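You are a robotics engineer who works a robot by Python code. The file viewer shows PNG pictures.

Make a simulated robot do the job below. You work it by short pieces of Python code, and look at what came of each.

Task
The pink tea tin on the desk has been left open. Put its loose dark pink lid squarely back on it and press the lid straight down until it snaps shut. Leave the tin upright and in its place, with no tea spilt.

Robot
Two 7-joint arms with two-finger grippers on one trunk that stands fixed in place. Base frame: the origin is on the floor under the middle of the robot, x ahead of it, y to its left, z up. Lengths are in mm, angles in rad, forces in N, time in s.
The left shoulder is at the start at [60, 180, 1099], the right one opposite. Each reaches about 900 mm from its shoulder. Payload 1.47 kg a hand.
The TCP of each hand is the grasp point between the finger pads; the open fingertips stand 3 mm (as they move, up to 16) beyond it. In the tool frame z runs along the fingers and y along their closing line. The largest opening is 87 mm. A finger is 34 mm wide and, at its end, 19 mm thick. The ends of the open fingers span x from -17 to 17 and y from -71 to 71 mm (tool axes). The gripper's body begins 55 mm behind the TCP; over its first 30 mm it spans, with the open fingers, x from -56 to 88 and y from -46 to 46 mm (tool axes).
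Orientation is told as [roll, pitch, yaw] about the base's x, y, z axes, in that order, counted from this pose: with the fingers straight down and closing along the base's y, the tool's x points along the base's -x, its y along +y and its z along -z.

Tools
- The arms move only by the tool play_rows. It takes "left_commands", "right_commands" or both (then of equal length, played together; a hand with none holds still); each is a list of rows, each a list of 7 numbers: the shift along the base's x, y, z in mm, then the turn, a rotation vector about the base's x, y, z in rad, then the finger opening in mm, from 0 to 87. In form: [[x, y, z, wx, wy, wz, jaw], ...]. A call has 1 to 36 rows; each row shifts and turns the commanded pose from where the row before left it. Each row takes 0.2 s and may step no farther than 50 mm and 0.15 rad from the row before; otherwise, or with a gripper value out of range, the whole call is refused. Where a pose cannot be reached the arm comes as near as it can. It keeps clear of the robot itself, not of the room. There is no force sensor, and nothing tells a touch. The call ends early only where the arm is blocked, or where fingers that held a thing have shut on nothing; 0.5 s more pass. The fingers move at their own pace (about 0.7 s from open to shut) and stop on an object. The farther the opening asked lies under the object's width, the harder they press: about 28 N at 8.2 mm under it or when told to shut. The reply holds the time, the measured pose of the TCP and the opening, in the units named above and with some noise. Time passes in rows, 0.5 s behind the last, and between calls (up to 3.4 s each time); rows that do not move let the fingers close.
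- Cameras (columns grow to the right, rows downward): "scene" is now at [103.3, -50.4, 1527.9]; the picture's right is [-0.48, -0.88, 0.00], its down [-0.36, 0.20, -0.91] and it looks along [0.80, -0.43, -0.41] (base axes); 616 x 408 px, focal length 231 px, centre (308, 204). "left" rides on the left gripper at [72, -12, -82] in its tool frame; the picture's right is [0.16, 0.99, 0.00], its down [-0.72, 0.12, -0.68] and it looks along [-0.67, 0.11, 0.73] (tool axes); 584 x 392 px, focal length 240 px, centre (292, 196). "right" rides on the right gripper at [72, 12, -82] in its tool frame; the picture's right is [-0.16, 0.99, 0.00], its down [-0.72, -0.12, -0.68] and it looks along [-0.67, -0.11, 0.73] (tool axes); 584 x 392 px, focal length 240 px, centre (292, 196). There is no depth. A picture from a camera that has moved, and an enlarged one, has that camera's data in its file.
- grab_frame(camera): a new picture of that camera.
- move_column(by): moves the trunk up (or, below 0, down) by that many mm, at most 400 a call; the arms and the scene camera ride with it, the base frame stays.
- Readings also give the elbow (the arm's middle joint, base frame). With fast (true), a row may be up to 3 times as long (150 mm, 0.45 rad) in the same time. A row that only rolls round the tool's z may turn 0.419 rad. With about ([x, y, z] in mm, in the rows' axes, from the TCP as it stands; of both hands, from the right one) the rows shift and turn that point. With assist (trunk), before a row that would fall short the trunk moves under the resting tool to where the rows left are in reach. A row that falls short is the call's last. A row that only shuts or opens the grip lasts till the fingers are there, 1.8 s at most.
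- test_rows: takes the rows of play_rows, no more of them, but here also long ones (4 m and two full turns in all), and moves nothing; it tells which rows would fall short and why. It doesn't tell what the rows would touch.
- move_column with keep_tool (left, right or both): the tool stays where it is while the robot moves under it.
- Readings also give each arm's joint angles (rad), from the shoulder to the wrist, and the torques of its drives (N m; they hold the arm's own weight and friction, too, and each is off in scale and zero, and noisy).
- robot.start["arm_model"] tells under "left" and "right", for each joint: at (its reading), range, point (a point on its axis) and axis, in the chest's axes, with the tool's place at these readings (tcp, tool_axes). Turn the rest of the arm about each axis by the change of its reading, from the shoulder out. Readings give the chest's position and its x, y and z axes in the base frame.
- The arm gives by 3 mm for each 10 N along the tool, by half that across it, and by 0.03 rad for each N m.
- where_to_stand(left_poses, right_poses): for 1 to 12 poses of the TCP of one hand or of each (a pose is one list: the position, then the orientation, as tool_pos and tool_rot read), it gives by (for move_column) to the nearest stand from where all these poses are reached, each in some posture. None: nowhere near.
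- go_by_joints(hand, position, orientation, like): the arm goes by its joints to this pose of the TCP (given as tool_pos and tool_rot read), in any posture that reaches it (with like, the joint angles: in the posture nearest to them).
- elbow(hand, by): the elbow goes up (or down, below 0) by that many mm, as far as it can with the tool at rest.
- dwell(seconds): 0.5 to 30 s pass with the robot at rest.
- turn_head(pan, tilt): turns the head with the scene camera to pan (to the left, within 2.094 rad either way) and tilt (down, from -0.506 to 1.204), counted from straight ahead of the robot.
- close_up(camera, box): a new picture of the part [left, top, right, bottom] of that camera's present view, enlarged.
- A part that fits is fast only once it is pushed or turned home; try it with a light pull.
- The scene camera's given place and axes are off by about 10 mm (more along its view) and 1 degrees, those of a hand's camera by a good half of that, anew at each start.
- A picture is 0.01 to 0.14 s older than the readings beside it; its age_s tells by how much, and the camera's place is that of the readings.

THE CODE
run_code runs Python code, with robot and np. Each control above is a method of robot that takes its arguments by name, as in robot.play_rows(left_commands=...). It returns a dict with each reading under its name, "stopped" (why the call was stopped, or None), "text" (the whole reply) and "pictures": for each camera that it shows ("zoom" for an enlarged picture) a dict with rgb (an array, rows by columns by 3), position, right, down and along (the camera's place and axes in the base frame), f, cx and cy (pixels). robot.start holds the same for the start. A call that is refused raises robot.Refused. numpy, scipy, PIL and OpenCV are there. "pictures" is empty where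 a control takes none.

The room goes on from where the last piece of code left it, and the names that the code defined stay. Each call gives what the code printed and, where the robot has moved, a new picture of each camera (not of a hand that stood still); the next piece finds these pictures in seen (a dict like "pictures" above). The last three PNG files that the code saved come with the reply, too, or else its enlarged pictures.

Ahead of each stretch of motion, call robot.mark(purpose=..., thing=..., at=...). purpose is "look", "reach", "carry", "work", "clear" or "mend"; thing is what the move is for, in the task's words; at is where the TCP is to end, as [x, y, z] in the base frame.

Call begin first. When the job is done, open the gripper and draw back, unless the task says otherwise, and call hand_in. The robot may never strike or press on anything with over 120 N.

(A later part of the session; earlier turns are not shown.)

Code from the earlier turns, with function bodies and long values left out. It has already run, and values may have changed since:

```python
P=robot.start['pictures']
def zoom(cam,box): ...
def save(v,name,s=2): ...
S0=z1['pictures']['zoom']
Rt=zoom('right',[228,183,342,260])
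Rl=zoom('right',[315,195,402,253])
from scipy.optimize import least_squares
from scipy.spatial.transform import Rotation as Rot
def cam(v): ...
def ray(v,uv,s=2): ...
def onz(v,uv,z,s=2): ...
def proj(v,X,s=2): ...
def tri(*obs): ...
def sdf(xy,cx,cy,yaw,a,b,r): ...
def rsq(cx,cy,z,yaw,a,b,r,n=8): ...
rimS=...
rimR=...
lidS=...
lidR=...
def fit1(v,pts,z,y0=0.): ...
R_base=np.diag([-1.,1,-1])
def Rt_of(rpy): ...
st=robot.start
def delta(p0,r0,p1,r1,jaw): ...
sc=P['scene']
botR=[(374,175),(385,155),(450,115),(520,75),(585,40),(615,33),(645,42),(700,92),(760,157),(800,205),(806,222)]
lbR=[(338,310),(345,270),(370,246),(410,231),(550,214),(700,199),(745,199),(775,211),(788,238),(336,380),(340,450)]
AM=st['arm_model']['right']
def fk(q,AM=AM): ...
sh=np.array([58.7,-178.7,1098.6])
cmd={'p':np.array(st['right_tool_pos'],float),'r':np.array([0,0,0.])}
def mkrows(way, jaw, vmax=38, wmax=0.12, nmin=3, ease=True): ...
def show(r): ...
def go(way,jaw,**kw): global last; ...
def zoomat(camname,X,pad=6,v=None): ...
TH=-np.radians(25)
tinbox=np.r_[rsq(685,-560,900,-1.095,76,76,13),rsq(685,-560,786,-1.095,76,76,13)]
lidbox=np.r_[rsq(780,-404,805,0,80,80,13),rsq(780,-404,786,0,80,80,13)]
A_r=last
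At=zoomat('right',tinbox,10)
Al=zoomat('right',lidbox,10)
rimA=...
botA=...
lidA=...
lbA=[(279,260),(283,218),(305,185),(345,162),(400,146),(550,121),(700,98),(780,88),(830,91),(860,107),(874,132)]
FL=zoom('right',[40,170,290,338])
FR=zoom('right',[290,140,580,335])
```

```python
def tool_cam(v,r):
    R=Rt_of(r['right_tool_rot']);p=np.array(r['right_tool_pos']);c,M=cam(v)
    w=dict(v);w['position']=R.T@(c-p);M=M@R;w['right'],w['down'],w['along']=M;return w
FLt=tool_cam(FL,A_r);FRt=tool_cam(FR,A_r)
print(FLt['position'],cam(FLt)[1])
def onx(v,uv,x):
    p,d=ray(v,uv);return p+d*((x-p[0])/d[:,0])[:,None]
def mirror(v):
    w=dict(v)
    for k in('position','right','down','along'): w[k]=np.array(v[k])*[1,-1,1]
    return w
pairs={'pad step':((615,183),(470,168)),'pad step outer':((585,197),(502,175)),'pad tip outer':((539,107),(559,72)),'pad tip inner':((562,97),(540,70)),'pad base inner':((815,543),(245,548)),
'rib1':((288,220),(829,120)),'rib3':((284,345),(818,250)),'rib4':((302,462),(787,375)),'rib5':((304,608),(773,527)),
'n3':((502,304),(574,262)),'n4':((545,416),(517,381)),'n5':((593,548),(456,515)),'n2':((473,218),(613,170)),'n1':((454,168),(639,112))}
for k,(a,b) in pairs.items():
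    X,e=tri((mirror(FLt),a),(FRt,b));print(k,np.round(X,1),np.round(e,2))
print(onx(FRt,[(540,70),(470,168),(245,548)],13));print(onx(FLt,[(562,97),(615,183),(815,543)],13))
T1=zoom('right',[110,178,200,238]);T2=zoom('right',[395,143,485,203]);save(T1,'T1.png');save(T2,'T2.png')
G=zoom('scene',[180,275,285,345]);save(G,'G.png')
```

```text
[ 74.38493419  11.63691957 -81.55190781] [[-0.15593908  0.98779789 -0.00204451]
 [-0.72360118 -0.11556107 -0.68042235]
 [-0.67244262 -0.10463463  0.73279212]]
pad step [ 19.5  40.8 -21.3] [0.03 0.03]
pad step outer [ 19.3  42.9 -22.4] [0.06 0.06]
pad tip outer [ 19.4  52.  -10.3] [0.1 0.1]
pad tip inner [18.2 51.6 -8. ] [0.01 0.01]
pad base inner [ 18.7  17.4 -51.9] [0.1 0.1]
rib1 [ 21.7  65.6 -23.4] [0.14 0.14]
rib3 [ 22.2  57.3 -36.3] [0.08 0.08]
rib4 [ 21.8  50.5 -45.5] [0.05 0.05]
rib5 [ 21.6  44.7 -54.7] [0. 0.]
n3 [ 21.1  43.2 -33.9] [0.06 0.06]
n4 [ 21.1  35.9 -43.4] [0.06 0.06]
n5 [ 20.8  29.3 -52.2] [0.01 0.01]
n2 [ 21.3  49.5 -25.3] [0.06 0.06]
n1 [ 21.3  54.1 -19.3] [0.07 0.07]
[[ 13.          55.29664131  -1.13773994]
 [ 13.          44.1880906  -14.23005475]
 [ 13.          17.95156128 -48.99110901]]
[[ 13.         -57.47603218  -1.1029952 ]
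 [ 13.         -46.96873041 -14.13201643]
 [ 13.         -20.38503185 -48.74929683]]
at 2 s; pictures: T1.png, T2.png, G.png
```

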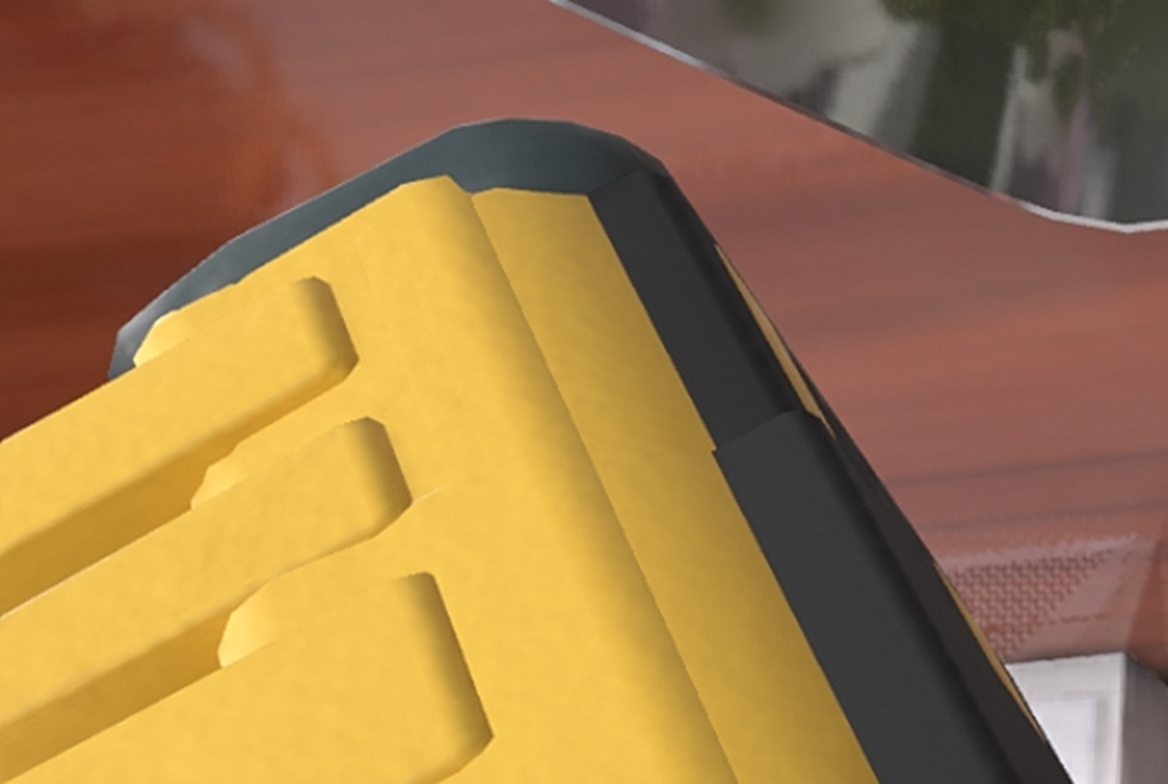

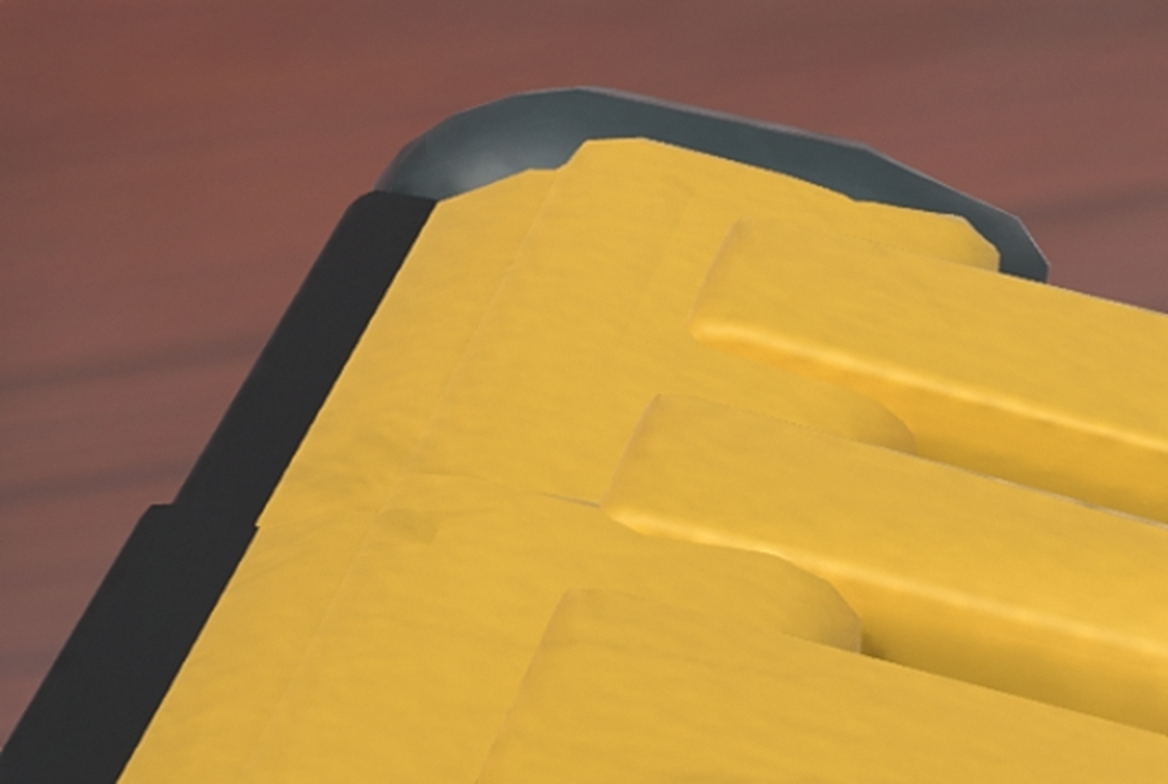

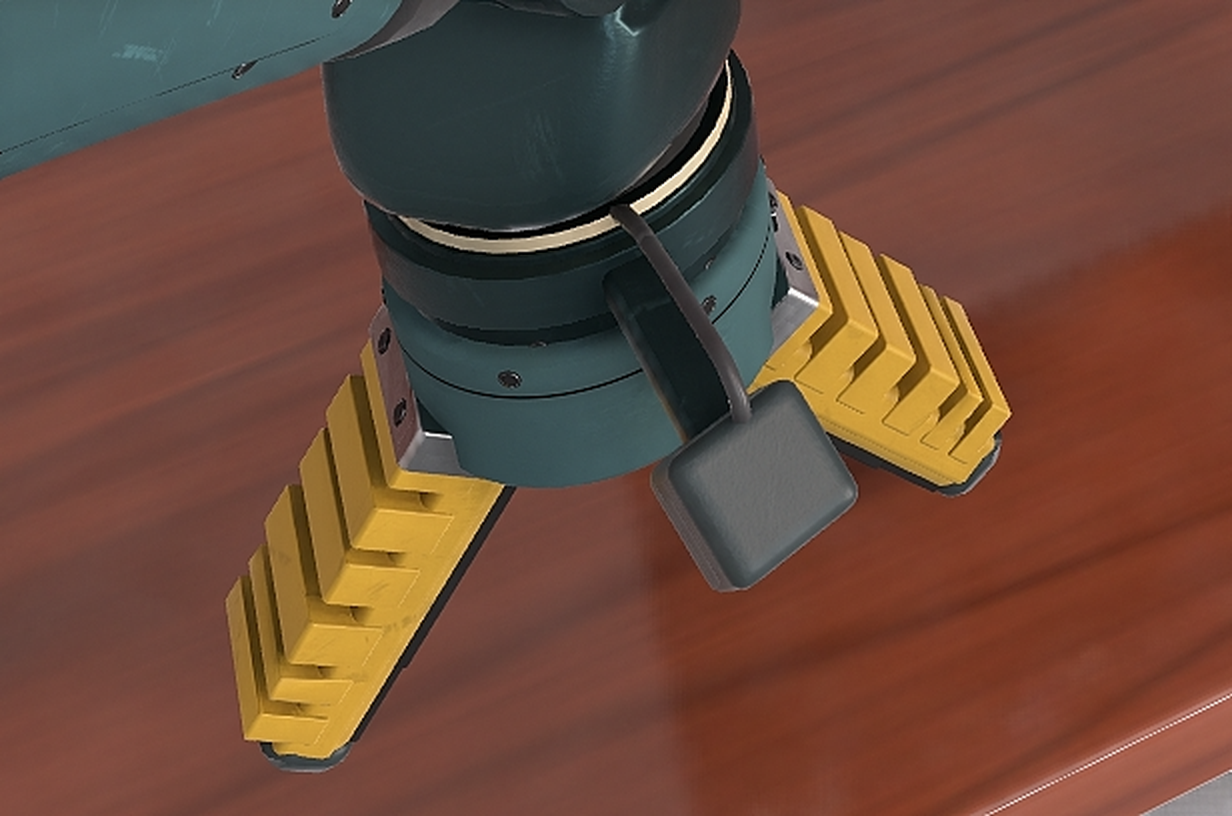

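```python
def sample(n=6):
    L=[robot.grab_frame(camera='right') for _ in range(n)]
    return L
L=sample(4)
print(L[0].keys())
for l in L: print(l['pictures']['right']['position'],l['pictures']['right']['along'],l.get('right_tool_pos'))
Af=L[0]['pictures']['right']
go([([715,-408,905],[0,-0.42,0]),([764,-403.5,850],[0,TH,0])],87,vmax=36)
B_r=last
lidbox=np.r_[rsq(773,-403,805,0,80,80,13),rsq(773,-403,786,0,80,80,13)]
Bf=robot.grab_frame(camera='right')['pictures']['right']
Bl=zoomat('right',lidbox,12);save(Bl,'Bl.png')
print(tool_cam(Bl,B_r)['position'])
```

```text
dict_keys(['stopped', 'text', 'taken', 'pictures'])
[ 509.6 -438.9 1039.9] [ 0.8584 -0.1061 -0.502 ] None
[ 509.6 -438.9 1039.9] [ 0.8584 -0.1061 -0.502 ] None
[ 509.6 -438.9 1039.9] [ 0.8584 -0.1061 -0.502 ] None
[ 509.6 -438.9 1039.9] [ 0.8584 -0.1061 -0.502 ] None
8 rows
{'stopped': None, 't': 4.2, 'right_tool_pos': [763.0, -403.8, 850.6], 'right_tool_rot': [0.004, -0.433, 0.0], 'right_grip_width': 87.1, 'right_joint angles': [0.36, 1.14, -0.007, 0.876, -0.234, 0.607, -0.283], 'right_joint torques': [-8.41, -25.84, 2.53, -7.36, 0.2, -0.46, -0.02], 'chest position': [28.8, 1.0, 1098.6]}
[ 73.69871109  12.02786747 -81.94303136]
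at 4 s; pictures: scene, right, Bl.png
```

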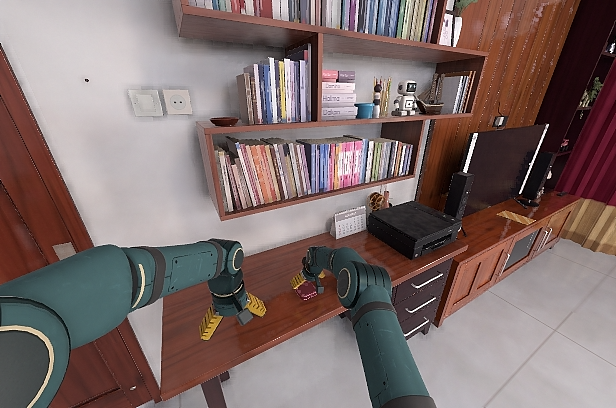

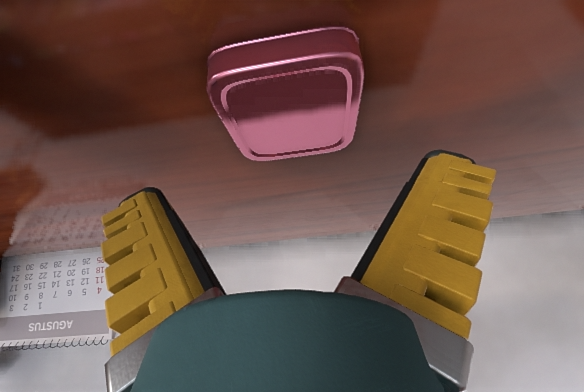

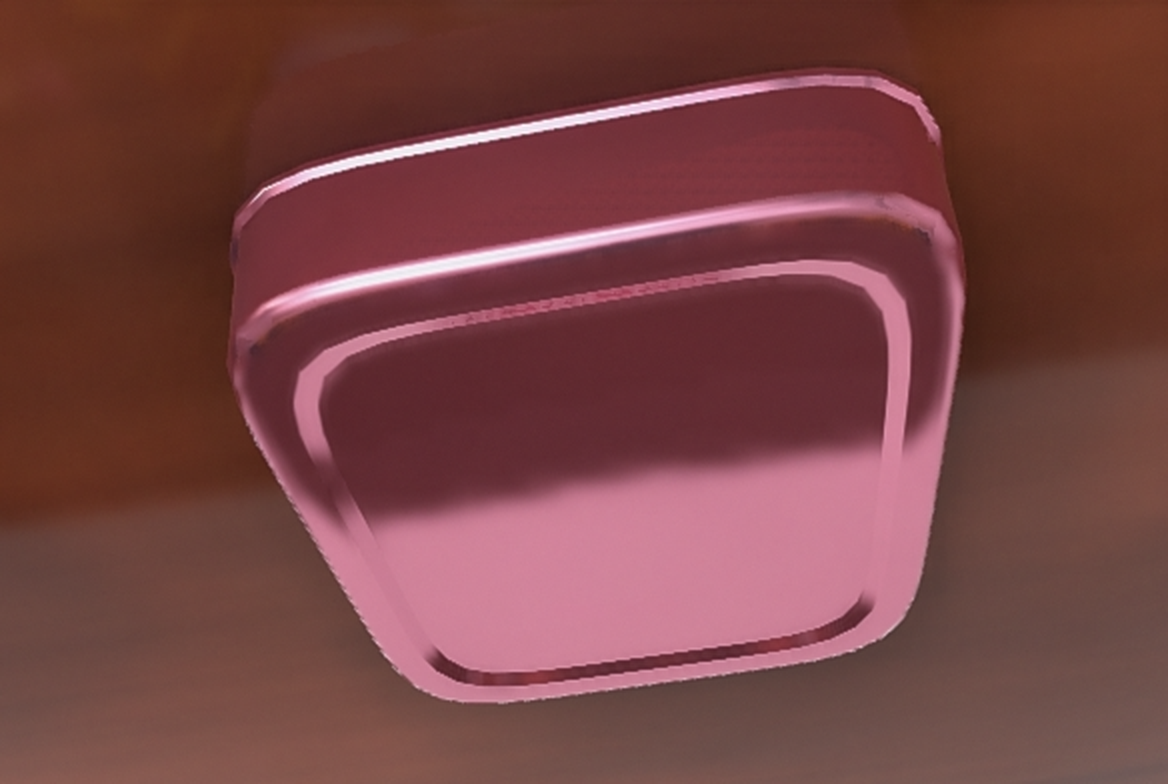

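```python
ringB=[(308,398),(315,372),(345,350),(400,332),(470,317),(600,297),(720,277),(800,267),(845,268),(878,284),(896,315),(899,370),(893,450),(882,530),(870,598),(850,622),(810,638),(750,647),(650,663),(550,677),(490,680),(455,673),(432,655),(390,585),(350,515),(322,450)]
silB=[(231,250),(234,215),(262,183),(310,161),(400,142),(550,115),(700,88),(800,70),(840,67),(885,72),(922,94),(940,130),(950,200),(963,260),(964,300),(950,400),(935,500),(920,590),(910,618),(888,638),(850,653),(750,670),(650,685),(550,699),(490,703),(445,700),(415,687),(390,660),(340,575),(290,495),(250,430),(229,372),(229,330)]
ringA=[(347,380),(350,335),(370,303),(420,283),(500,270),(600,256),(700,241),(770,232),(810,235),(835,253),(843,290),(835,380),(822,480),(812,515),(790,545),(740,565),(600,585),(480,601),(425,604),(390,597),(370,575),(358,500)]
silA=lbA+[(885,185),(896,240),(896,275),(880,390),(862,500),(846,545),(820,568),(780,584),(600,610),(440,632),(390,632),(352,622),(328,595),(318,540),(300,440),(287,340)]
ringR=[(393,420),(394,370),(410,342),(450,325),(550,313),(650,303),(720,298),(755,305),(769,330),(764,410),(754,490),(738,518),(700,533),(600,543),(480,556),(435,556),(408,546),(396,510)]
silR=lbR+[(807,310),(800,420),(790,500),(770,532),(730,551),(600,565),(450,578),(400,576),(370,560)]
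ringS=[(209,462),(220,442),(270,420),(325,399),(355,395),(378,408),(410,450),(431,485),(428,503),(390,523),(335,548),(295,563),(275,560),(255,538),(230,500)]
silS=[(188,460),(195,440),(250,412),(320,384),(345,380),(372,388),(410,435),(445,480),(455,505),(457,540),(440,560),(380,587),(320,613),(290,619),(265,611),(230,566),(195,518),(185,492)]
M0=np.array([[-0.1579,0.9874,0],[-0.7236,-0.1158,-0.6804],[-0.6719,-0.1074,0.7329]]);u,_,vt=np.linalg.svd(M0);M0=u@vt
c0=np.array([73.5,11.8,-81.8])
def setcam(v,c,M):
    w=dict(v);w['position']=c;w['right'],w['down'],w['along']=M;return w
def orth(M):
    u,_,vt=np.linalg.svd(M);return u@vt
def toolpose(v,r):
    c,M=cam(v);R1=orth(M).T@M0;p1=c-R1@c0
    R2=Rt_of(r['right_tool_rot']);p2=np.array(r['right_tool_pos'])
    return (0.7*p1+0.3*p2),orth(0.8*R1+0.2*R2)
for v,r in((Rt,st),(At,A_r),(Bl,B_r)):
    c,M=cam(v);R1=orth(M).T@M0;print(np.round(c-R1@c0,1),np.round(Rot.from_matrix(R1@R_base).as_euler('xyz'),4),r['right_tool_pos'],r['right_tool_rot'],np.round(fk(r['right_joint angles'])[0]+r['chest position'],1))
def hcam(v,tp,he,d=np.zeros(6)):
    p,R=tp;p=p+d[:3];R=Rot.from_rotvec(d[3:]).as_matrix()@R
    return setcam(v,p+R@(c0+he[:3]),M0@Rot.from_rotvec(he[3:]).as_matrix().T@R.T)
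def scam(v,d):
    c,M=cam(v);return setcam(v,c+d[:3],orth(M)@Rot.from_rotvec(d[3:]).as_matrix().T)
def lidprof(W,Wb,H,re=2.):
    t=np.linspace(0,np.pi/2,5)
    return [(1-np.cos(a),Wb-2+2*np.sin(a)) for a in np.linspace(0,np.pi*0.75,7)]+[(H-re+re*np.sin(a),W-2*re+2*re*np.cos(a)) for a in t]
def silres(v,pts,x,y,z0,yaw,prof,W,r):
    return np.min([sdf(onz(v,pts,z0+z),x,y,yaw,w,w,r+(w-W)/2) for z,w in prof],axis=0)
TP={'0':toolpose(Rt,st),'A':toolpose(At,A_r),'B':toolpose(Bl,B_r)}
names='zd lx ly lyaw W Wb H lr ra rr tx ty tyaw zt ta tr tb'.split()
x0=np.r_[[786,773,-403,0,76,78,19,14,62,10,681,-558,-1.11,900,72.5,14,76],np.zeros(6*5)]
I=(np.zeros(3),np.eye(3))
bc=[((803,507),(731,236),(741,248)),((895,541),(627,156),(611,154)),((892,590),(628,87),(626,96))]
def raydist(obs):
    X,_=tri(*obs);out=[]
    for v,uv in obs:
        p,d=ray(v,uv);d=d[0];out+=list((X-p)-d*((X-p)@d))
    return np.array(out)
def base_res(x):
    g=dict(zip(names,x));n=len(names);he=x[n:n+6];ds=x[n+6:n+12];D={k:x[n+12+6*i:n+18+6*i] for i,k in enumerate('0AB')}
    out=[he[:3]/3,he[3:]/0.007,ds[:3]/9,ds[3:]/0.014]+[np.r_[d[:3]/0.5,d[3:]/0.0015] for d in D.values()]
    S=scam(S0,ds);h=lambda v,k:hcam(v,TP[k],he,D[k])
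    prof=lidprof(g['W'],g['Wb'],g['H'])
    for v,ri,si,s in((S,ringS,silS,.8),(h(Rl,'0'),ringR,silR,.6),(h(Al,'A'),ringA,silA,.4),(h(Bl,'B'),ringB,silB,.4)):
        out+=[sdf(onz(v,ri,g['zd']+g['H']-.6),g['lx'],g['ly'],g['lyaw'],g['ra'],g['ra'],g['rr'])/s,silres(v,si,g['lx'],g['ly'],g['zd'],g['lyaw'],prof,g['W'],g['lr'])/s]
    for v,ri,bo,s in((S,rimS,None,.8),(h(Rt,'0'),rimR,botR,.6),(h(At,'A'),rimA,botA,.5)):
        out.append(sdf(onz(v,ri,g['zt']),g['tx'],g['ty'],g['tyaw'],g['ta'],g['ta'],g['tr'])/s)
        if bo: out.append(silres(v,bo,g['tx'],g['ty'],g['zd'],g['tyaw'],lidprof(70,g['tb'],5)[:7],g['ta'],g['tr'])/s/1.5)
    for a,b,c in bc: out.append(raydist([(S,a),(h(Rt,'0'),b),(h(At,'A'),c)])/.6)
    fl=mirror(hcam(FL,I,he));fr=hcam(FR,I,he)
    for k,(a,b) in pairs.items(): out.append(raydist([(fl,a),(fr,b)])/.25)
    X=tri((fl,pairs['rib1'][0]),(fr,pairs['rib1'][1]))[0];out.append([(X[0]-16.6)/1.,(X[1]-70.8)/.7])
    return out
sol=least_squares(lambda x:np.concatenate(base_res(x)),x0,loss='soft_l1',x_scale='jac')
cov=np.linalg.inv(sol.jac.T@sol.jac);sd=np.sqrt(np.diag(cov))
for i,k in enumerate(names):print(k,round(sol.x[i],3),'+-',round(sd[i],3))
print(np.round(sol.x[len(names):].reshape(-1,6),4));print(np.round(sd[len(names):len(names)+6],4));print([round(float(np.sqrt(np.mean(np.square(o)))),2) for o in base_res(sol.x)])
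he=sol.x[17:23]
for k,(a,b) in pairs.items(): print(k,np.round(tri((mirror(hcam(FL,I,he)),a),(hcam(FR,I,he),b))[0],1))
for a,b in(((510,119),(580,88)),((226,243),(862,145)),((119,331),(1017,216)),((640,170),(377,191))): print('cap',tri((mirror(hcam(T1,I,he)),a),(hcam(T2,I,he),b)))
```

```text
[ 394.6 -500.9 1085.9] [ 0. -0. -0.] [394.3, -500.4, 1085.8] [0.0, 0.003, -0.001] [ 392.5 -499.7 1084.7]
[ 604.  -450.6  983.4] [-0.0007 -0.2994  0.0021] [604.7, -450.7, 983.9] [-0.002, -0.299, 0.0] [ 602.6 -449.7  982.8]
[ 762.8 -403.8  850.9] [ 0.0019 -0.4351 -0.0001] [763.0, -403.8, 850.6] [0.004, -0.433, 0.0] [ 762.2 -402.3  849.7]
zd 784.879 +- 2.547
lx 771.045 +- 1.549
ly -400.963 +- 0.463
lyaw 0.004 +- 0.004
W 75.507 +- 0.322
Wb 77.455 +- 0.405
H 17.487 +- 0.254
lr 13.761 +- 0.387
ra 62.881 +- 0.273
rr 11.424 +- 0.43
tx 682.248 +- 1.412
ty -557.12 +- 0.539
tyaw -1.1 +- 0.006
zt 896.372 +- 2.414
ta 72.468 +- 0.37
tr 13.958 +- 0.566
tb 75.064 +- 0.794
[[-0.4299  0.1732  0.2193 -0.0052  0.0096 -0.0046]
 [ 7.6699 -7.5719  1.2425  0.0061 -0.0051 -0.0034]
 [-0.105   0.0515  0.0904  0.0004  0.      0.0004]
 [ 0.2877  0.0896 -0.1438  0.0004 -0.0005 -0.0002]
 [-0.1744 -0.1252  0.0456 -0.0004  0.0008  0.0001]]
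[1.0534 0.292  2.3396 0.0014 0.002  0.0015]
[0.1, 0.98, 0.7, 0.36, 0.2, 0.32, 0.29, 0.94, 0.79, 0.71, 0.66, 0.55, 0.61, 0.62, 0.69, 0.44, 0.69, 0.52, 0.57, 0.91, 0.43, 0.23, 0.49, 0.09, 0.16, 0.26, 0.0, 0.3, 0.31, 0.1, 0.01, 0.19, 0.21, 0.23, 0.07, 0.17, 0.18, 0.15]
pad step [ 15.1  43.5 -16.6]
pad step outer [ 14.9  45.8 -17.7]
pad tip outer [14.7 55.9 -4.4]
pad tip inner [13.4 55.4 -1.8]
pad base inner [ 14.8  18.3 -49.8]
rib1 [ 16.8  70.9 -18.1]
rib3 [ 17.5  61.4 -32.4]
rib4 [ 17.4  53.8 -42.5]
rib5 [ 17.3  47.4 -52.5]
n3 [ 16.8  46.  -30.3]
n4 [ 17.   38.  -40.6]
n5 [ 16.8  30.9 -50. ]
n2 [ 16.8  53.  -20.8]
n1 [ 16.8  58.1 -14.1]
cap (array([12.14226736, 64.08797695,  3.89669272]), [np.float64(0.0080271531786274), np.float64(0.008027153178646532)])
cap (array([17.6596499 , 64.77818647, -8.36868897]), [np.float64(0.09254197887739181), np.float64(0.09254197887738472)])
cap (array([ 16.4713126 ,  67.92328096, -10.72531186]), [np.float64(0.038904525739501684), np.float64(0.0389045257395037)])
cap (array([14.58933792, 54.58719681, -3.3769222 ]), [np.float64(0.0228305502154647), np.float64(0.02283055021547174)])
at 4 s; pictures: none, as the robot has not moved
```

```python
robot.mark(purpose='reach',thing='dark pink lid',at=[785.5,-401,804])
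go([([785.5,-401,804],[0,TH,0.003])],87,vmax=20)
C_r=last
Cl=zoom('right',[150,75,460,283]);save(Cl,'Cl.png')
last=robot.play_rows(right_commands=[[0,0,0,0,0,0,62]]);show(last)
D_r=last
Dl=zoom('right',[150,75,460,283]);save(Dl,'Dl.png')
Ds=zoom('scene',[265,255,365,321]);save(Ds,'Ds.png')
```

```text
5 rows
{'stopped': None, 't': 5.7, 'right_tool_pos': [786.7, -402.2, 804.3], 'right_tool_rot': [0.004, -0.434, 0.002], 'right_grip_width': 87.1, 'right_joint angles': [0.374, 1.346, 0.01, 0.581, -0.225, 0.695, -0.319], 'right_joint torques': [-8.68, -25.47, 1.63, -7.3, 0.34, -0.48, 0.06], 'chest position': [28.6, 1.1, 1098.6]}
{'stopped': None, 't': 7.1, 'right_tool_pos': [784.6, -403.7, 804.1], 'right_tool_rot': [0.002, -0.434, 0.002], 'right_grip_width': 67.5, 'right_joint angles': [0.374, 1.342, 0.01, 0.586, -0.225, 0.691, -0.318], 'right_joint torques': [-9.53, -24.93, 2.18, -7.87, 0.23, -0.33, 0.0], 'chest position': [28.7, 1.0, 1098.6]}
at 7 s; pictures: scene, right, Cl.png, Dl.png, Ds.png
```

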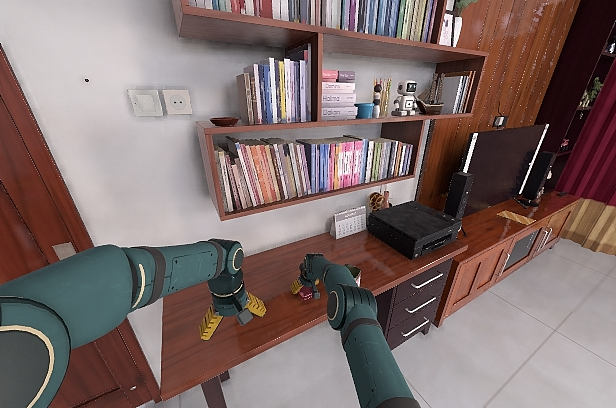

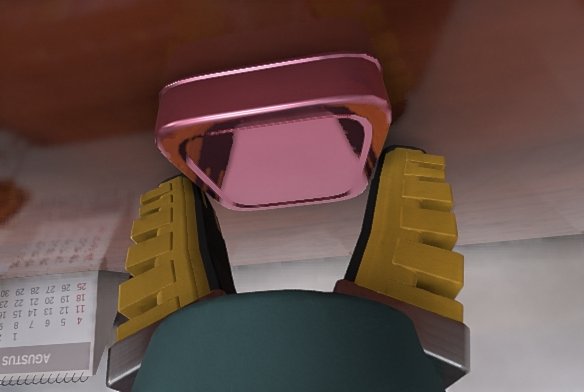

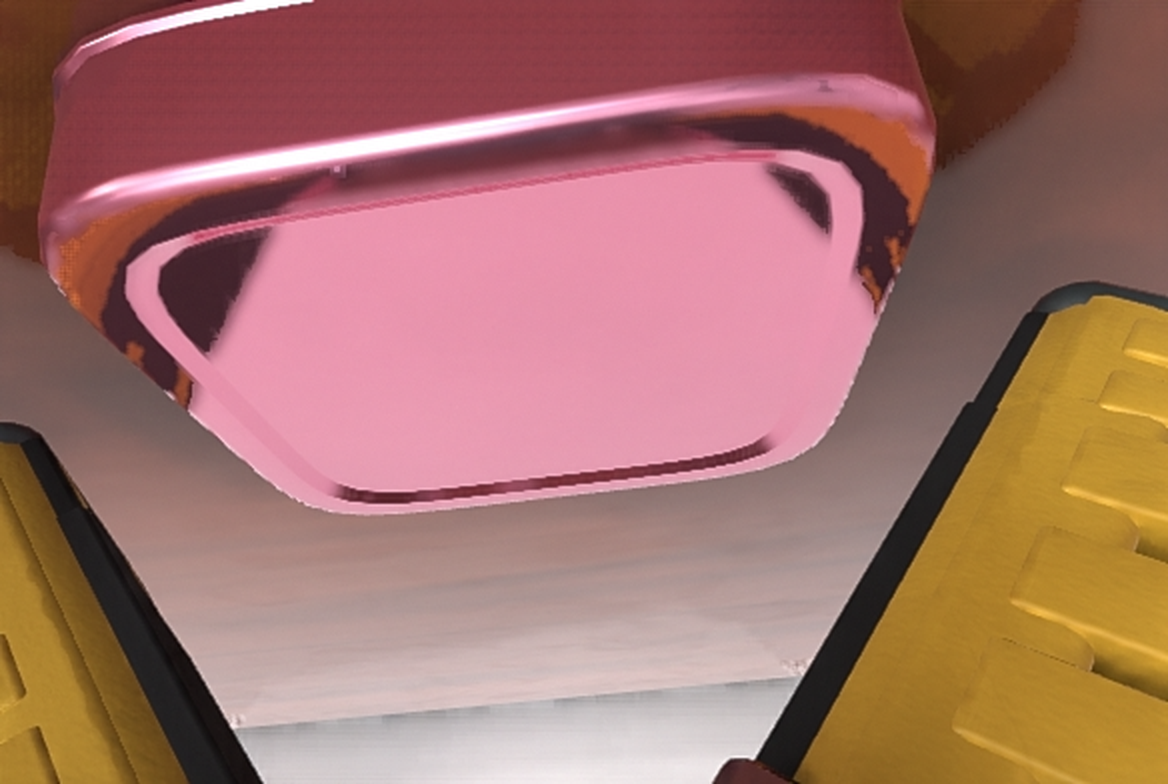

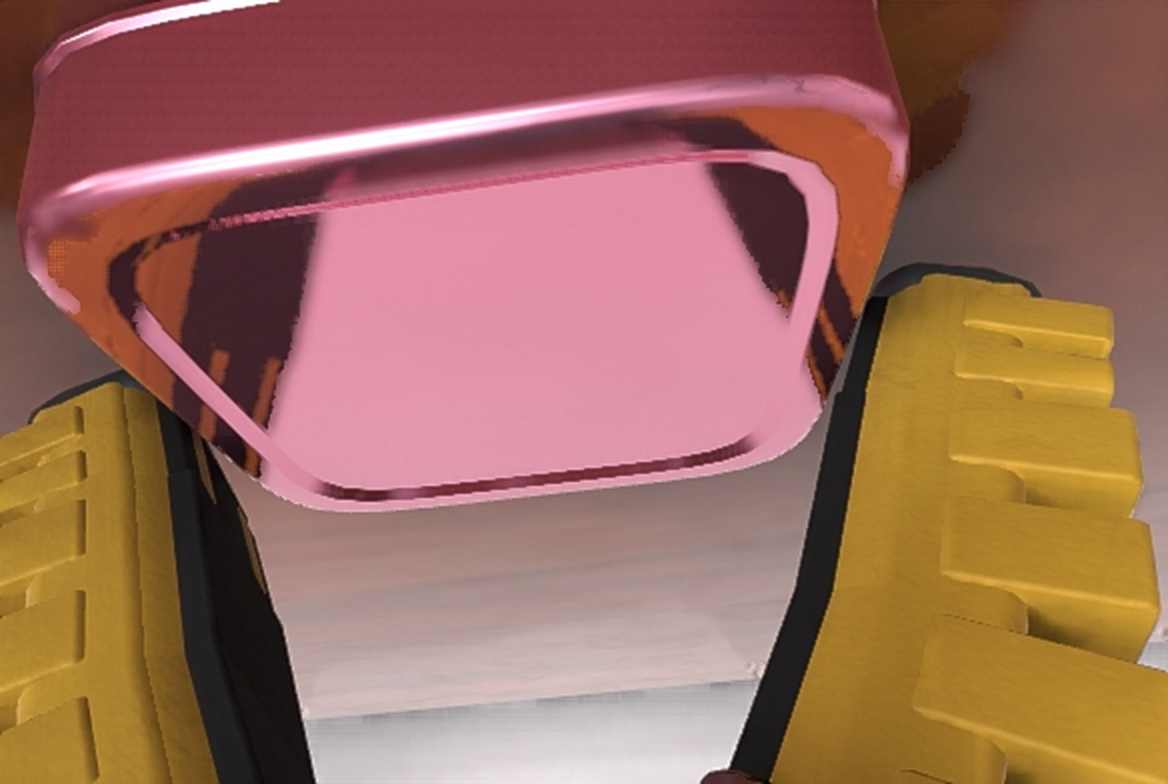

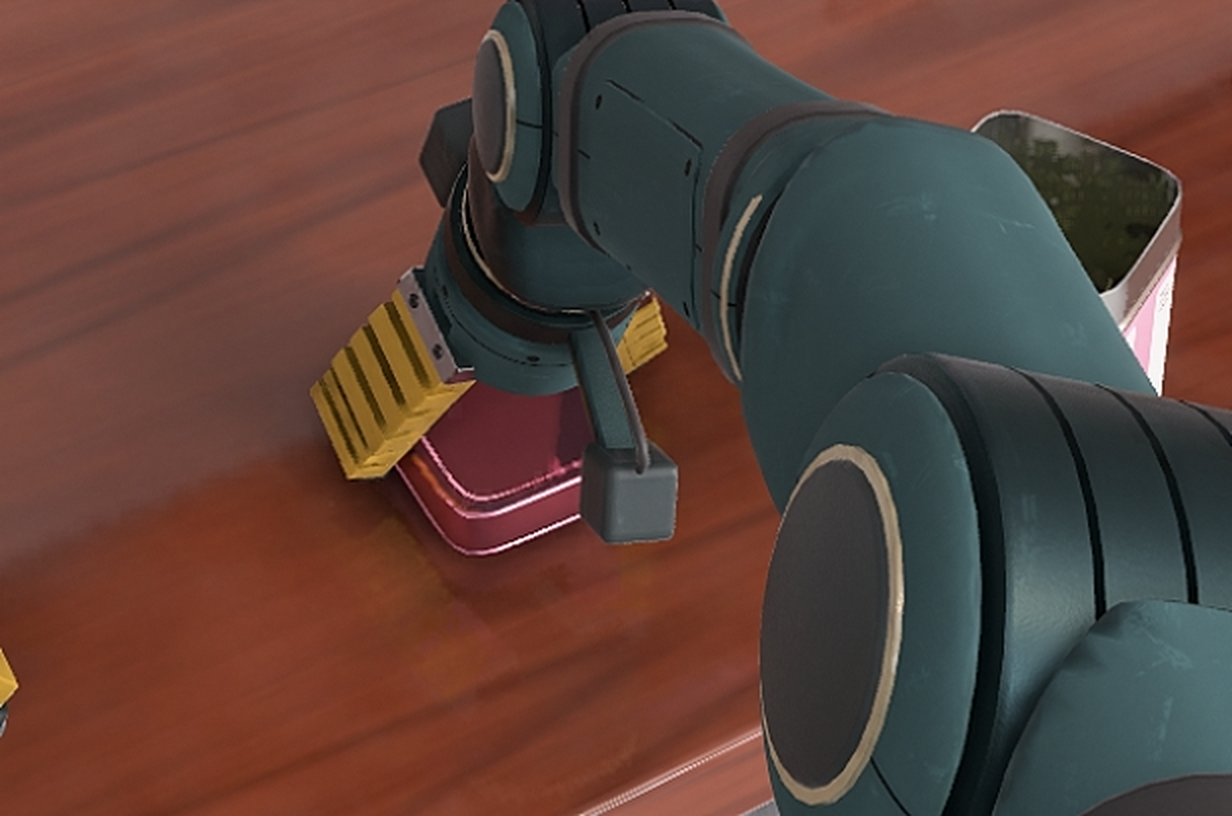

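```python
BOX=[135,40,415,228]
D2=zoom('right',BOX);save(D2,'D2.png')
robot.mark(purpose='carry',thing='dark pink lid',at=[689,-570,905])
go([([780,-402,845],[0,TH,0.003])],62,vmax=20)
E_r=last
El=zoom('right',BOX);save(El,'El.png')
```

```text
4 rows
{'stopped': None, 't': 8.3, 'right_tool_pos': [779.9, -403.0, 845.7], 'right_tool_rot': [0.002, -0.434, 0.002], 'right_grip_width': 67.5, 'right_joint angles': [0.356, 1.22, 0.0, 0.723, -0.229, 0.679, -0.297], 'right_joint torques': [-8.65, -24.57, 2.23, -7.47, 0.34, -0.26, -0.04], 'chest position': [28.6, 1.0, 1098.6]}
at 8 s; pictures: scene, right, D2.png, El.png
```

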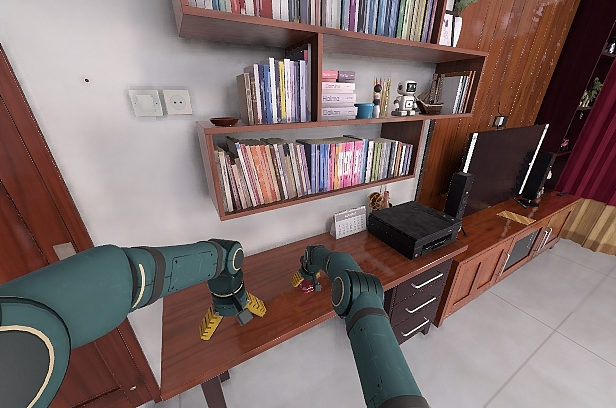

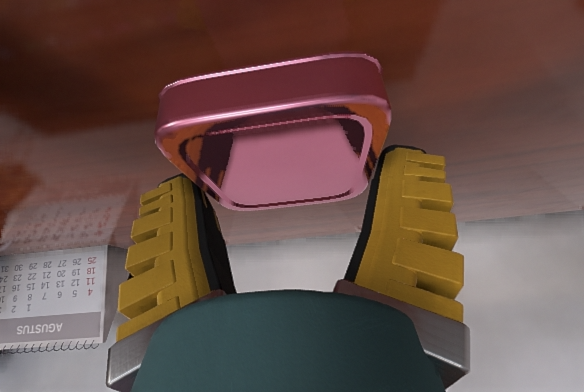

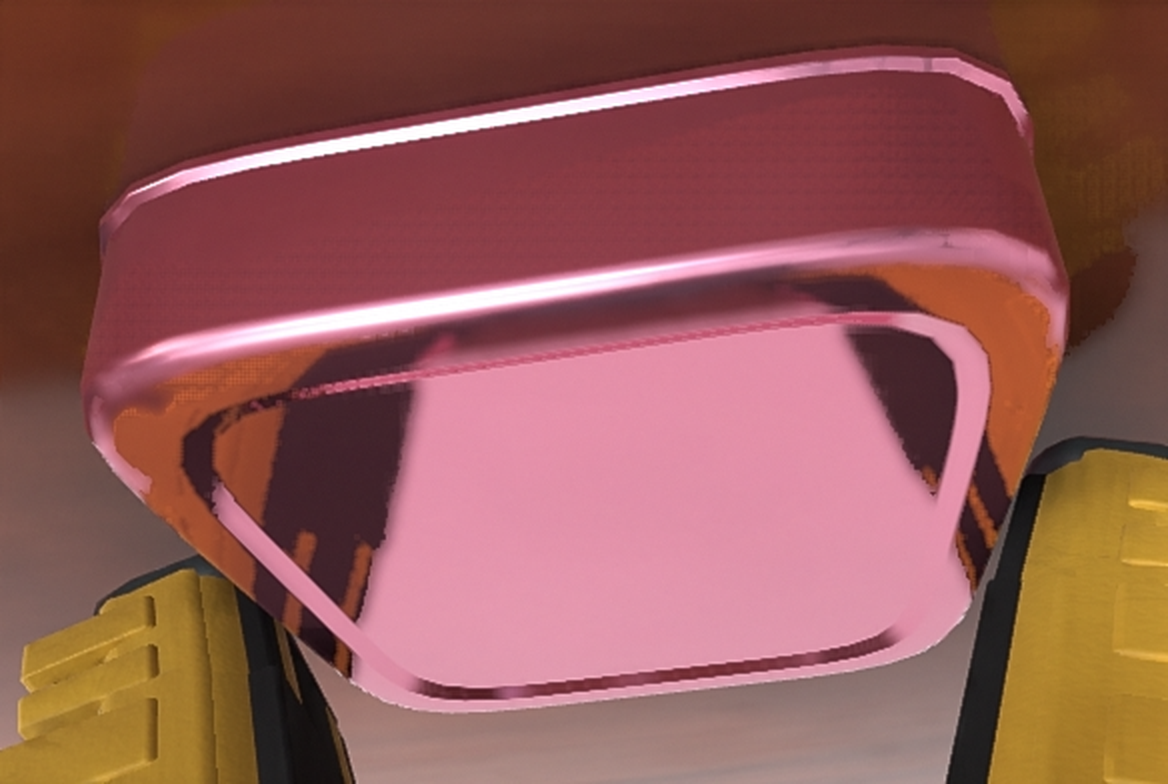

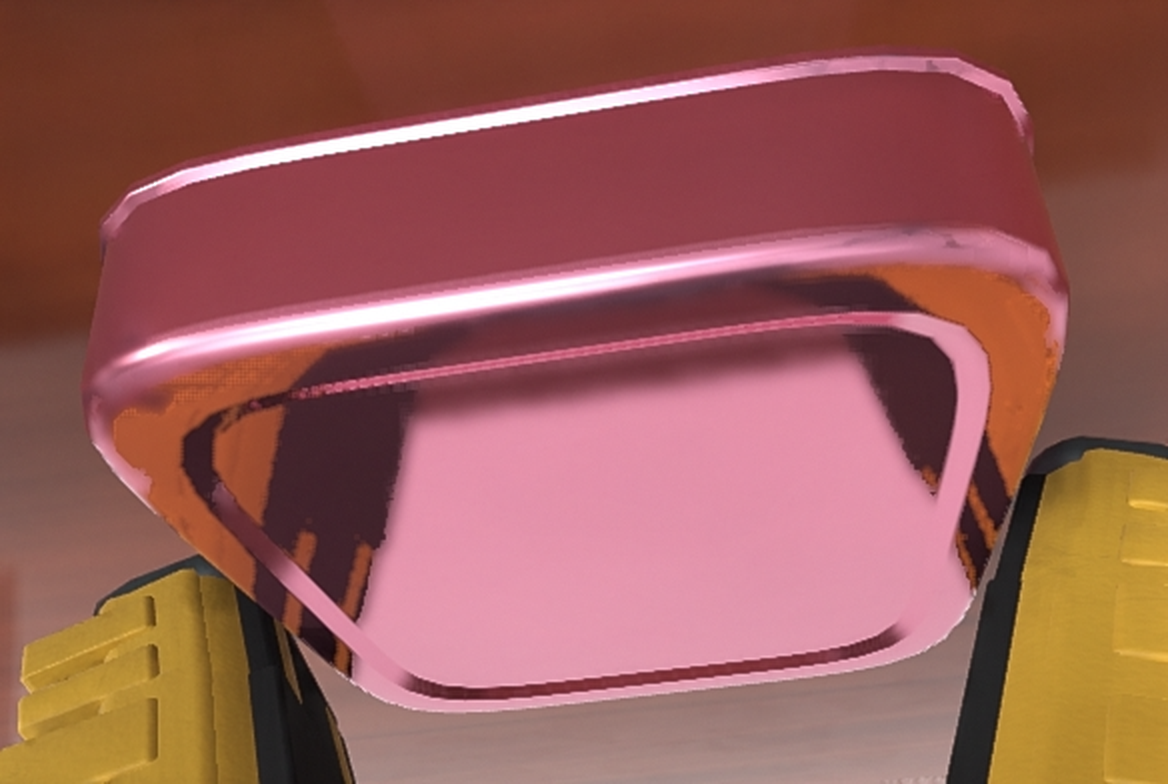

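```python
ringE=[(197,460),(203,435),(235,412),(300,395),(400,379),(550,356),(700,334),(830,318),(890,318),(935,323),(962,342),(974,385),(968,440),(950,500),(900,632),(880,648),(840,660),(700,675),(560,690),(490,694),(440,692),(410,683),(345,630),(285,571),(235,520),(207,488)]
silE=[(100,238),(103,215),(128,187),(185,162),(260,145),(400,121),(600,87),(780,57),(870,46),(950,48),(1005,72),(1028,110),(1033,145),(1050,215),(1067,285),(1066,335),(1050,395),(1025,468),(1000,535),(975,598),(950,636),(915,660),(860,673),(700,691),(560,707),(470,714),(410,710),(370,696),(330,665),(230,582),(170,527),(120,478),(92,440),(82,395),(90,320)]
def allres(x):
    out=base_res(x[:47]);g=dict(zip(names,x));he=x[17:23];q=x[47:53]
    # lid in hand: frame = tool at nominal grasp lean, origin TCP
    Rn=Rot.from_rotvec([q[4],q[5],0]).as_matrix()@Rt_of([0,TH,0])
    v=hcam(El,(np.zeros(3),Rn),he);prof=lidprof(g['W'],g['Wb'],g['H'])
    out+=[sdf(onz(v,ringE,q[2]+g['H']-.6),q[0],q[1],q[3],g['ra'],g['ra'],g['rr'])/.3,silres(v,silE,q[0],q[1],q[2],q[3],prof,g['W'],g['lr'])/.3]
    pD,RD=toolpose(D2,D_r);e=Rot.from_matrix(RD@R_base).as_euler('xyz')
    out+=[[(q[4]-e[0])/.003,(q[5]+TH-e[1])/.003,(pD[2]+q[2]-g['zd'])/.6,(pD[0]+q[0]-g['lx'])/1.]]
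    X=tri((mirror(hcam(T1,I,he)),(510,119)),(hcam(T2,I,he),(580,88)))[0];out.append([(X[2]-3)/1.])
    return out
sol2=least_squares(lambda x:np.concatenate(allres(x)),np.r_[sol.x,-14,0,-19,0,0,0],loss='soft_l1',x_scale='jac')
sd=np.sqrt(np.diag(np.linalg.inv(sol2.jac.T@sol2.jac)))
print({k:(round(float(sol2.x[i]),3),round(float(sd[i]),3)) for i,k in enumerate(names)})
print(np.round(sol2.x[17:].reshape(-1,6),4));print([round(float(np.sqrt(np.mean(np.square(o)))),2) for o in allres(sol2.x)])
g=dict(zip(names,sol2.x));he=sol2.x[17:23];q=sol2.x[47:53]
yaw=g['tyaw']-q[3];off=Rot.from_euler('z',yaw).apply(q[:3])
seat=np.array([g['tx'],g['ty'],g['zt']])-off;print('tcp at touch',seat,yaw)
way=[([765,-420,935],[0,TH,-0.2]),([722,-500,962],[0,TH,-0.72]),(seat+[0,0,22],[0,TH,yaw])]
rows,K=mkrows(way,62,vmax=32,wmax=0.11);print(np.round(rows,2));print(robot.test_rows(right_commands=rows)['text'])
# clearance of hand corners to the tin
p=cmd['p'].copy();R=Rt_of(cmd['r'])
pts=np.array([[x,y,z] for x in(-17,17) for y in(-62,62) for z in(8,-20)]+[[x,y,z] for x in(-56,88) for y in(-46,46) for z in(-55,-85)])
for r in rows:
    p=p+r[:3];R=Rot.from_rotvec(r[3:6]).as_matrix()@R;X=pts@R.T+p
    d=np.hypot(np.maximum(sdf(X,g['tx'],g['ty'],g['tyaw'],76,76,14),0),np.maximum(X[:,2]-g['zt'],0));print(np.round(p),round(d[:8].min()),round(d[8:].min()))
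```

```text
{'zd': (785.216, 1.341), 'lx': (770.781, 1.289), 'ly': (-401.011, 0.464), 'lyaw': (0.004, 0.004), 'W': (75.494, 0.266), 'Wb': (77.944, 0.38), 'H': (17.329, 0.225), 'lr': (14.163, 0.312), 'ra': (62.943, 0.221), 'rr': (11.736, 0.34), 'tx': (681.917, 1.277), 'ty': (-557.191, 0.514), 'tyaw': (-1.1, 0.006), 'zt': (896.804, 1.255), 'ta': (72.431, 0.342), 'tr': (13.965, 0.57), 'tb': (75.137, 0.798)}
[[ -0.5049   0.2231  -0.568   -0.0048   0.011   -0.0045]
 [  7.3519  -8.3771   2.5404   0.0067  -0.0042  -0.0026]
 [ -0.1239   0.066    0.1423   0.0006  -0.0002   0.0004]
 [  0.3235   0.0862  -0.2515   0.0005  -0.0006  -0.0001]
 [ -0.1469  -0.1362  -0.2961  -0.0002   0.0008   0.    ]
 [-13.7578  -0.3166 -19.7738  -0.006   -0.0023   0.0042]]
[0.15, 1.06, 0.73, 0.34, 0.26, 0.4, 0.37, 0.93, 0.76, 0.74, 0.7, 0.6, 0.65, 0.59, 0.73, 0.45, 0.71, 0.52, 0.57, 0.94, 0.43, 0.23, 0.48, 0.08, 0.15, 0.28, 0.01, 0.29, 0.33, 0.13, 0.02, 0.16, 0.19, 0.21, 0.06, 0.15, 0.19, 0.18, 1.17, 1.56, 0.98, 0.12]
tcp at touch [ 688.5159116  -569.26707811  916.57823924] -1.093686928413224
[[ -1.5   -1.1   15.71   0.     0.    -0.02  62.  ]
 [ -3.5   -3.68  30.06  -0.     0.    -0.05  62.  ]
 [ -5.22  -6.73  30.28  -0.     0.    -0.07  62.  ]
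 [ -6.04  -8.28  15.87   0.    -0.    -0.08  62.  ]
 [ -7.44 -12.06   8.89  -0.     0.    -0.09  62.  ]
 [ -8.72 -15.99   7.23  -0.    -0.    -0.11  62.  ]
 [ -9.46 -18.33   5.29   0.     0.    -0.11  62.  ]
 [ -9.65 -19.08   3.04   0.    -0.    -0.11  62.  ]
 [ -9.33 -18.41   0.41   0.     0.    -0.11  62.  ]
 [ -9.36 -18.89  -3.52  -0.     0.    -0.11  62.  ]
 [ -9.56 -19.86  -7.22   0.     0.    -0.11  62.  ]
 [ -7.78 -16.47  -7.92  -0.     0.    -0.09  62.  ]
 [ -3.93  -8.4   -4.54   0.     0.    -0.04  62.  ]]
every row is in reach
[ 778. -403.  861.] 72 66
[ 775. -407.  891.] 66 69
[ 770. -413.  921.] 64 81
[ 764. -422.  937.] 57 92
[ 756. -434.  946.] 49 99
[ 748. -450.  953.] 45 105
[ 738. -468.  958.] 47 107
[ 728. -487.  961.] 50 108
[ 719. -506.  962.] 51 106
[ 710. -525.  958.] 47 100
[ 700. -544.  951.] 40 91
[ 692. -561.  943.] 36 82
[ 689. -569.  939.] 36 77
at 8 s; pictures: scene
```

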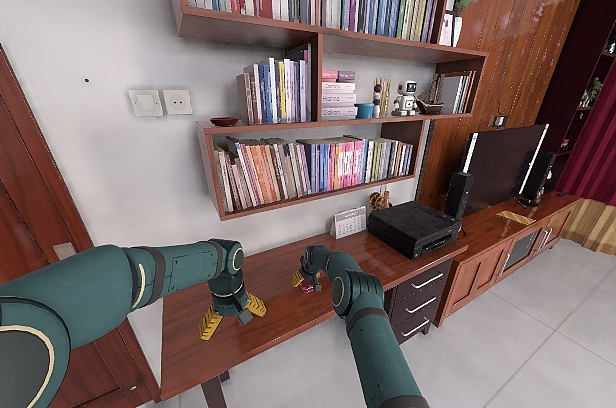

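```python
robot.mark(purpose='carry',thing='dark pink lid',at=[688.5,-569.3,912])
go(way,62,vmax=32,wmax=0.11)
F_r=last
Ft=zoom('right',[110,0,440,221]);save(Ft,'Ft.png')
Fl=zoom('right',BOX);save(Fl,'Fl.png')
Fs=zoom('scene',[300,240,400,306]);save(Fs,'Fs.png')
```

```text
13 rows
{'stopped': None, 't': 11.3, 'right_tool_pos': [687.7, -569.9, 937.4], 'right_tool_rot': [0.0, -0.438, -1.095], 'right_grip_width': 67.5, 'right_joint angles': [0.267, 1.033, -0.508, 0.833, -0.175, 0.805, 0.723], 'right_joint torques': [-7.94, -23.96, -1.76, -8.35, 0.02, -0.26, 0.03], 'chest position': [28.7, 1.0, 1098.6]}
at 11 s; pictures: scene, right, Ft.png, Fl.png, Fs.png
```

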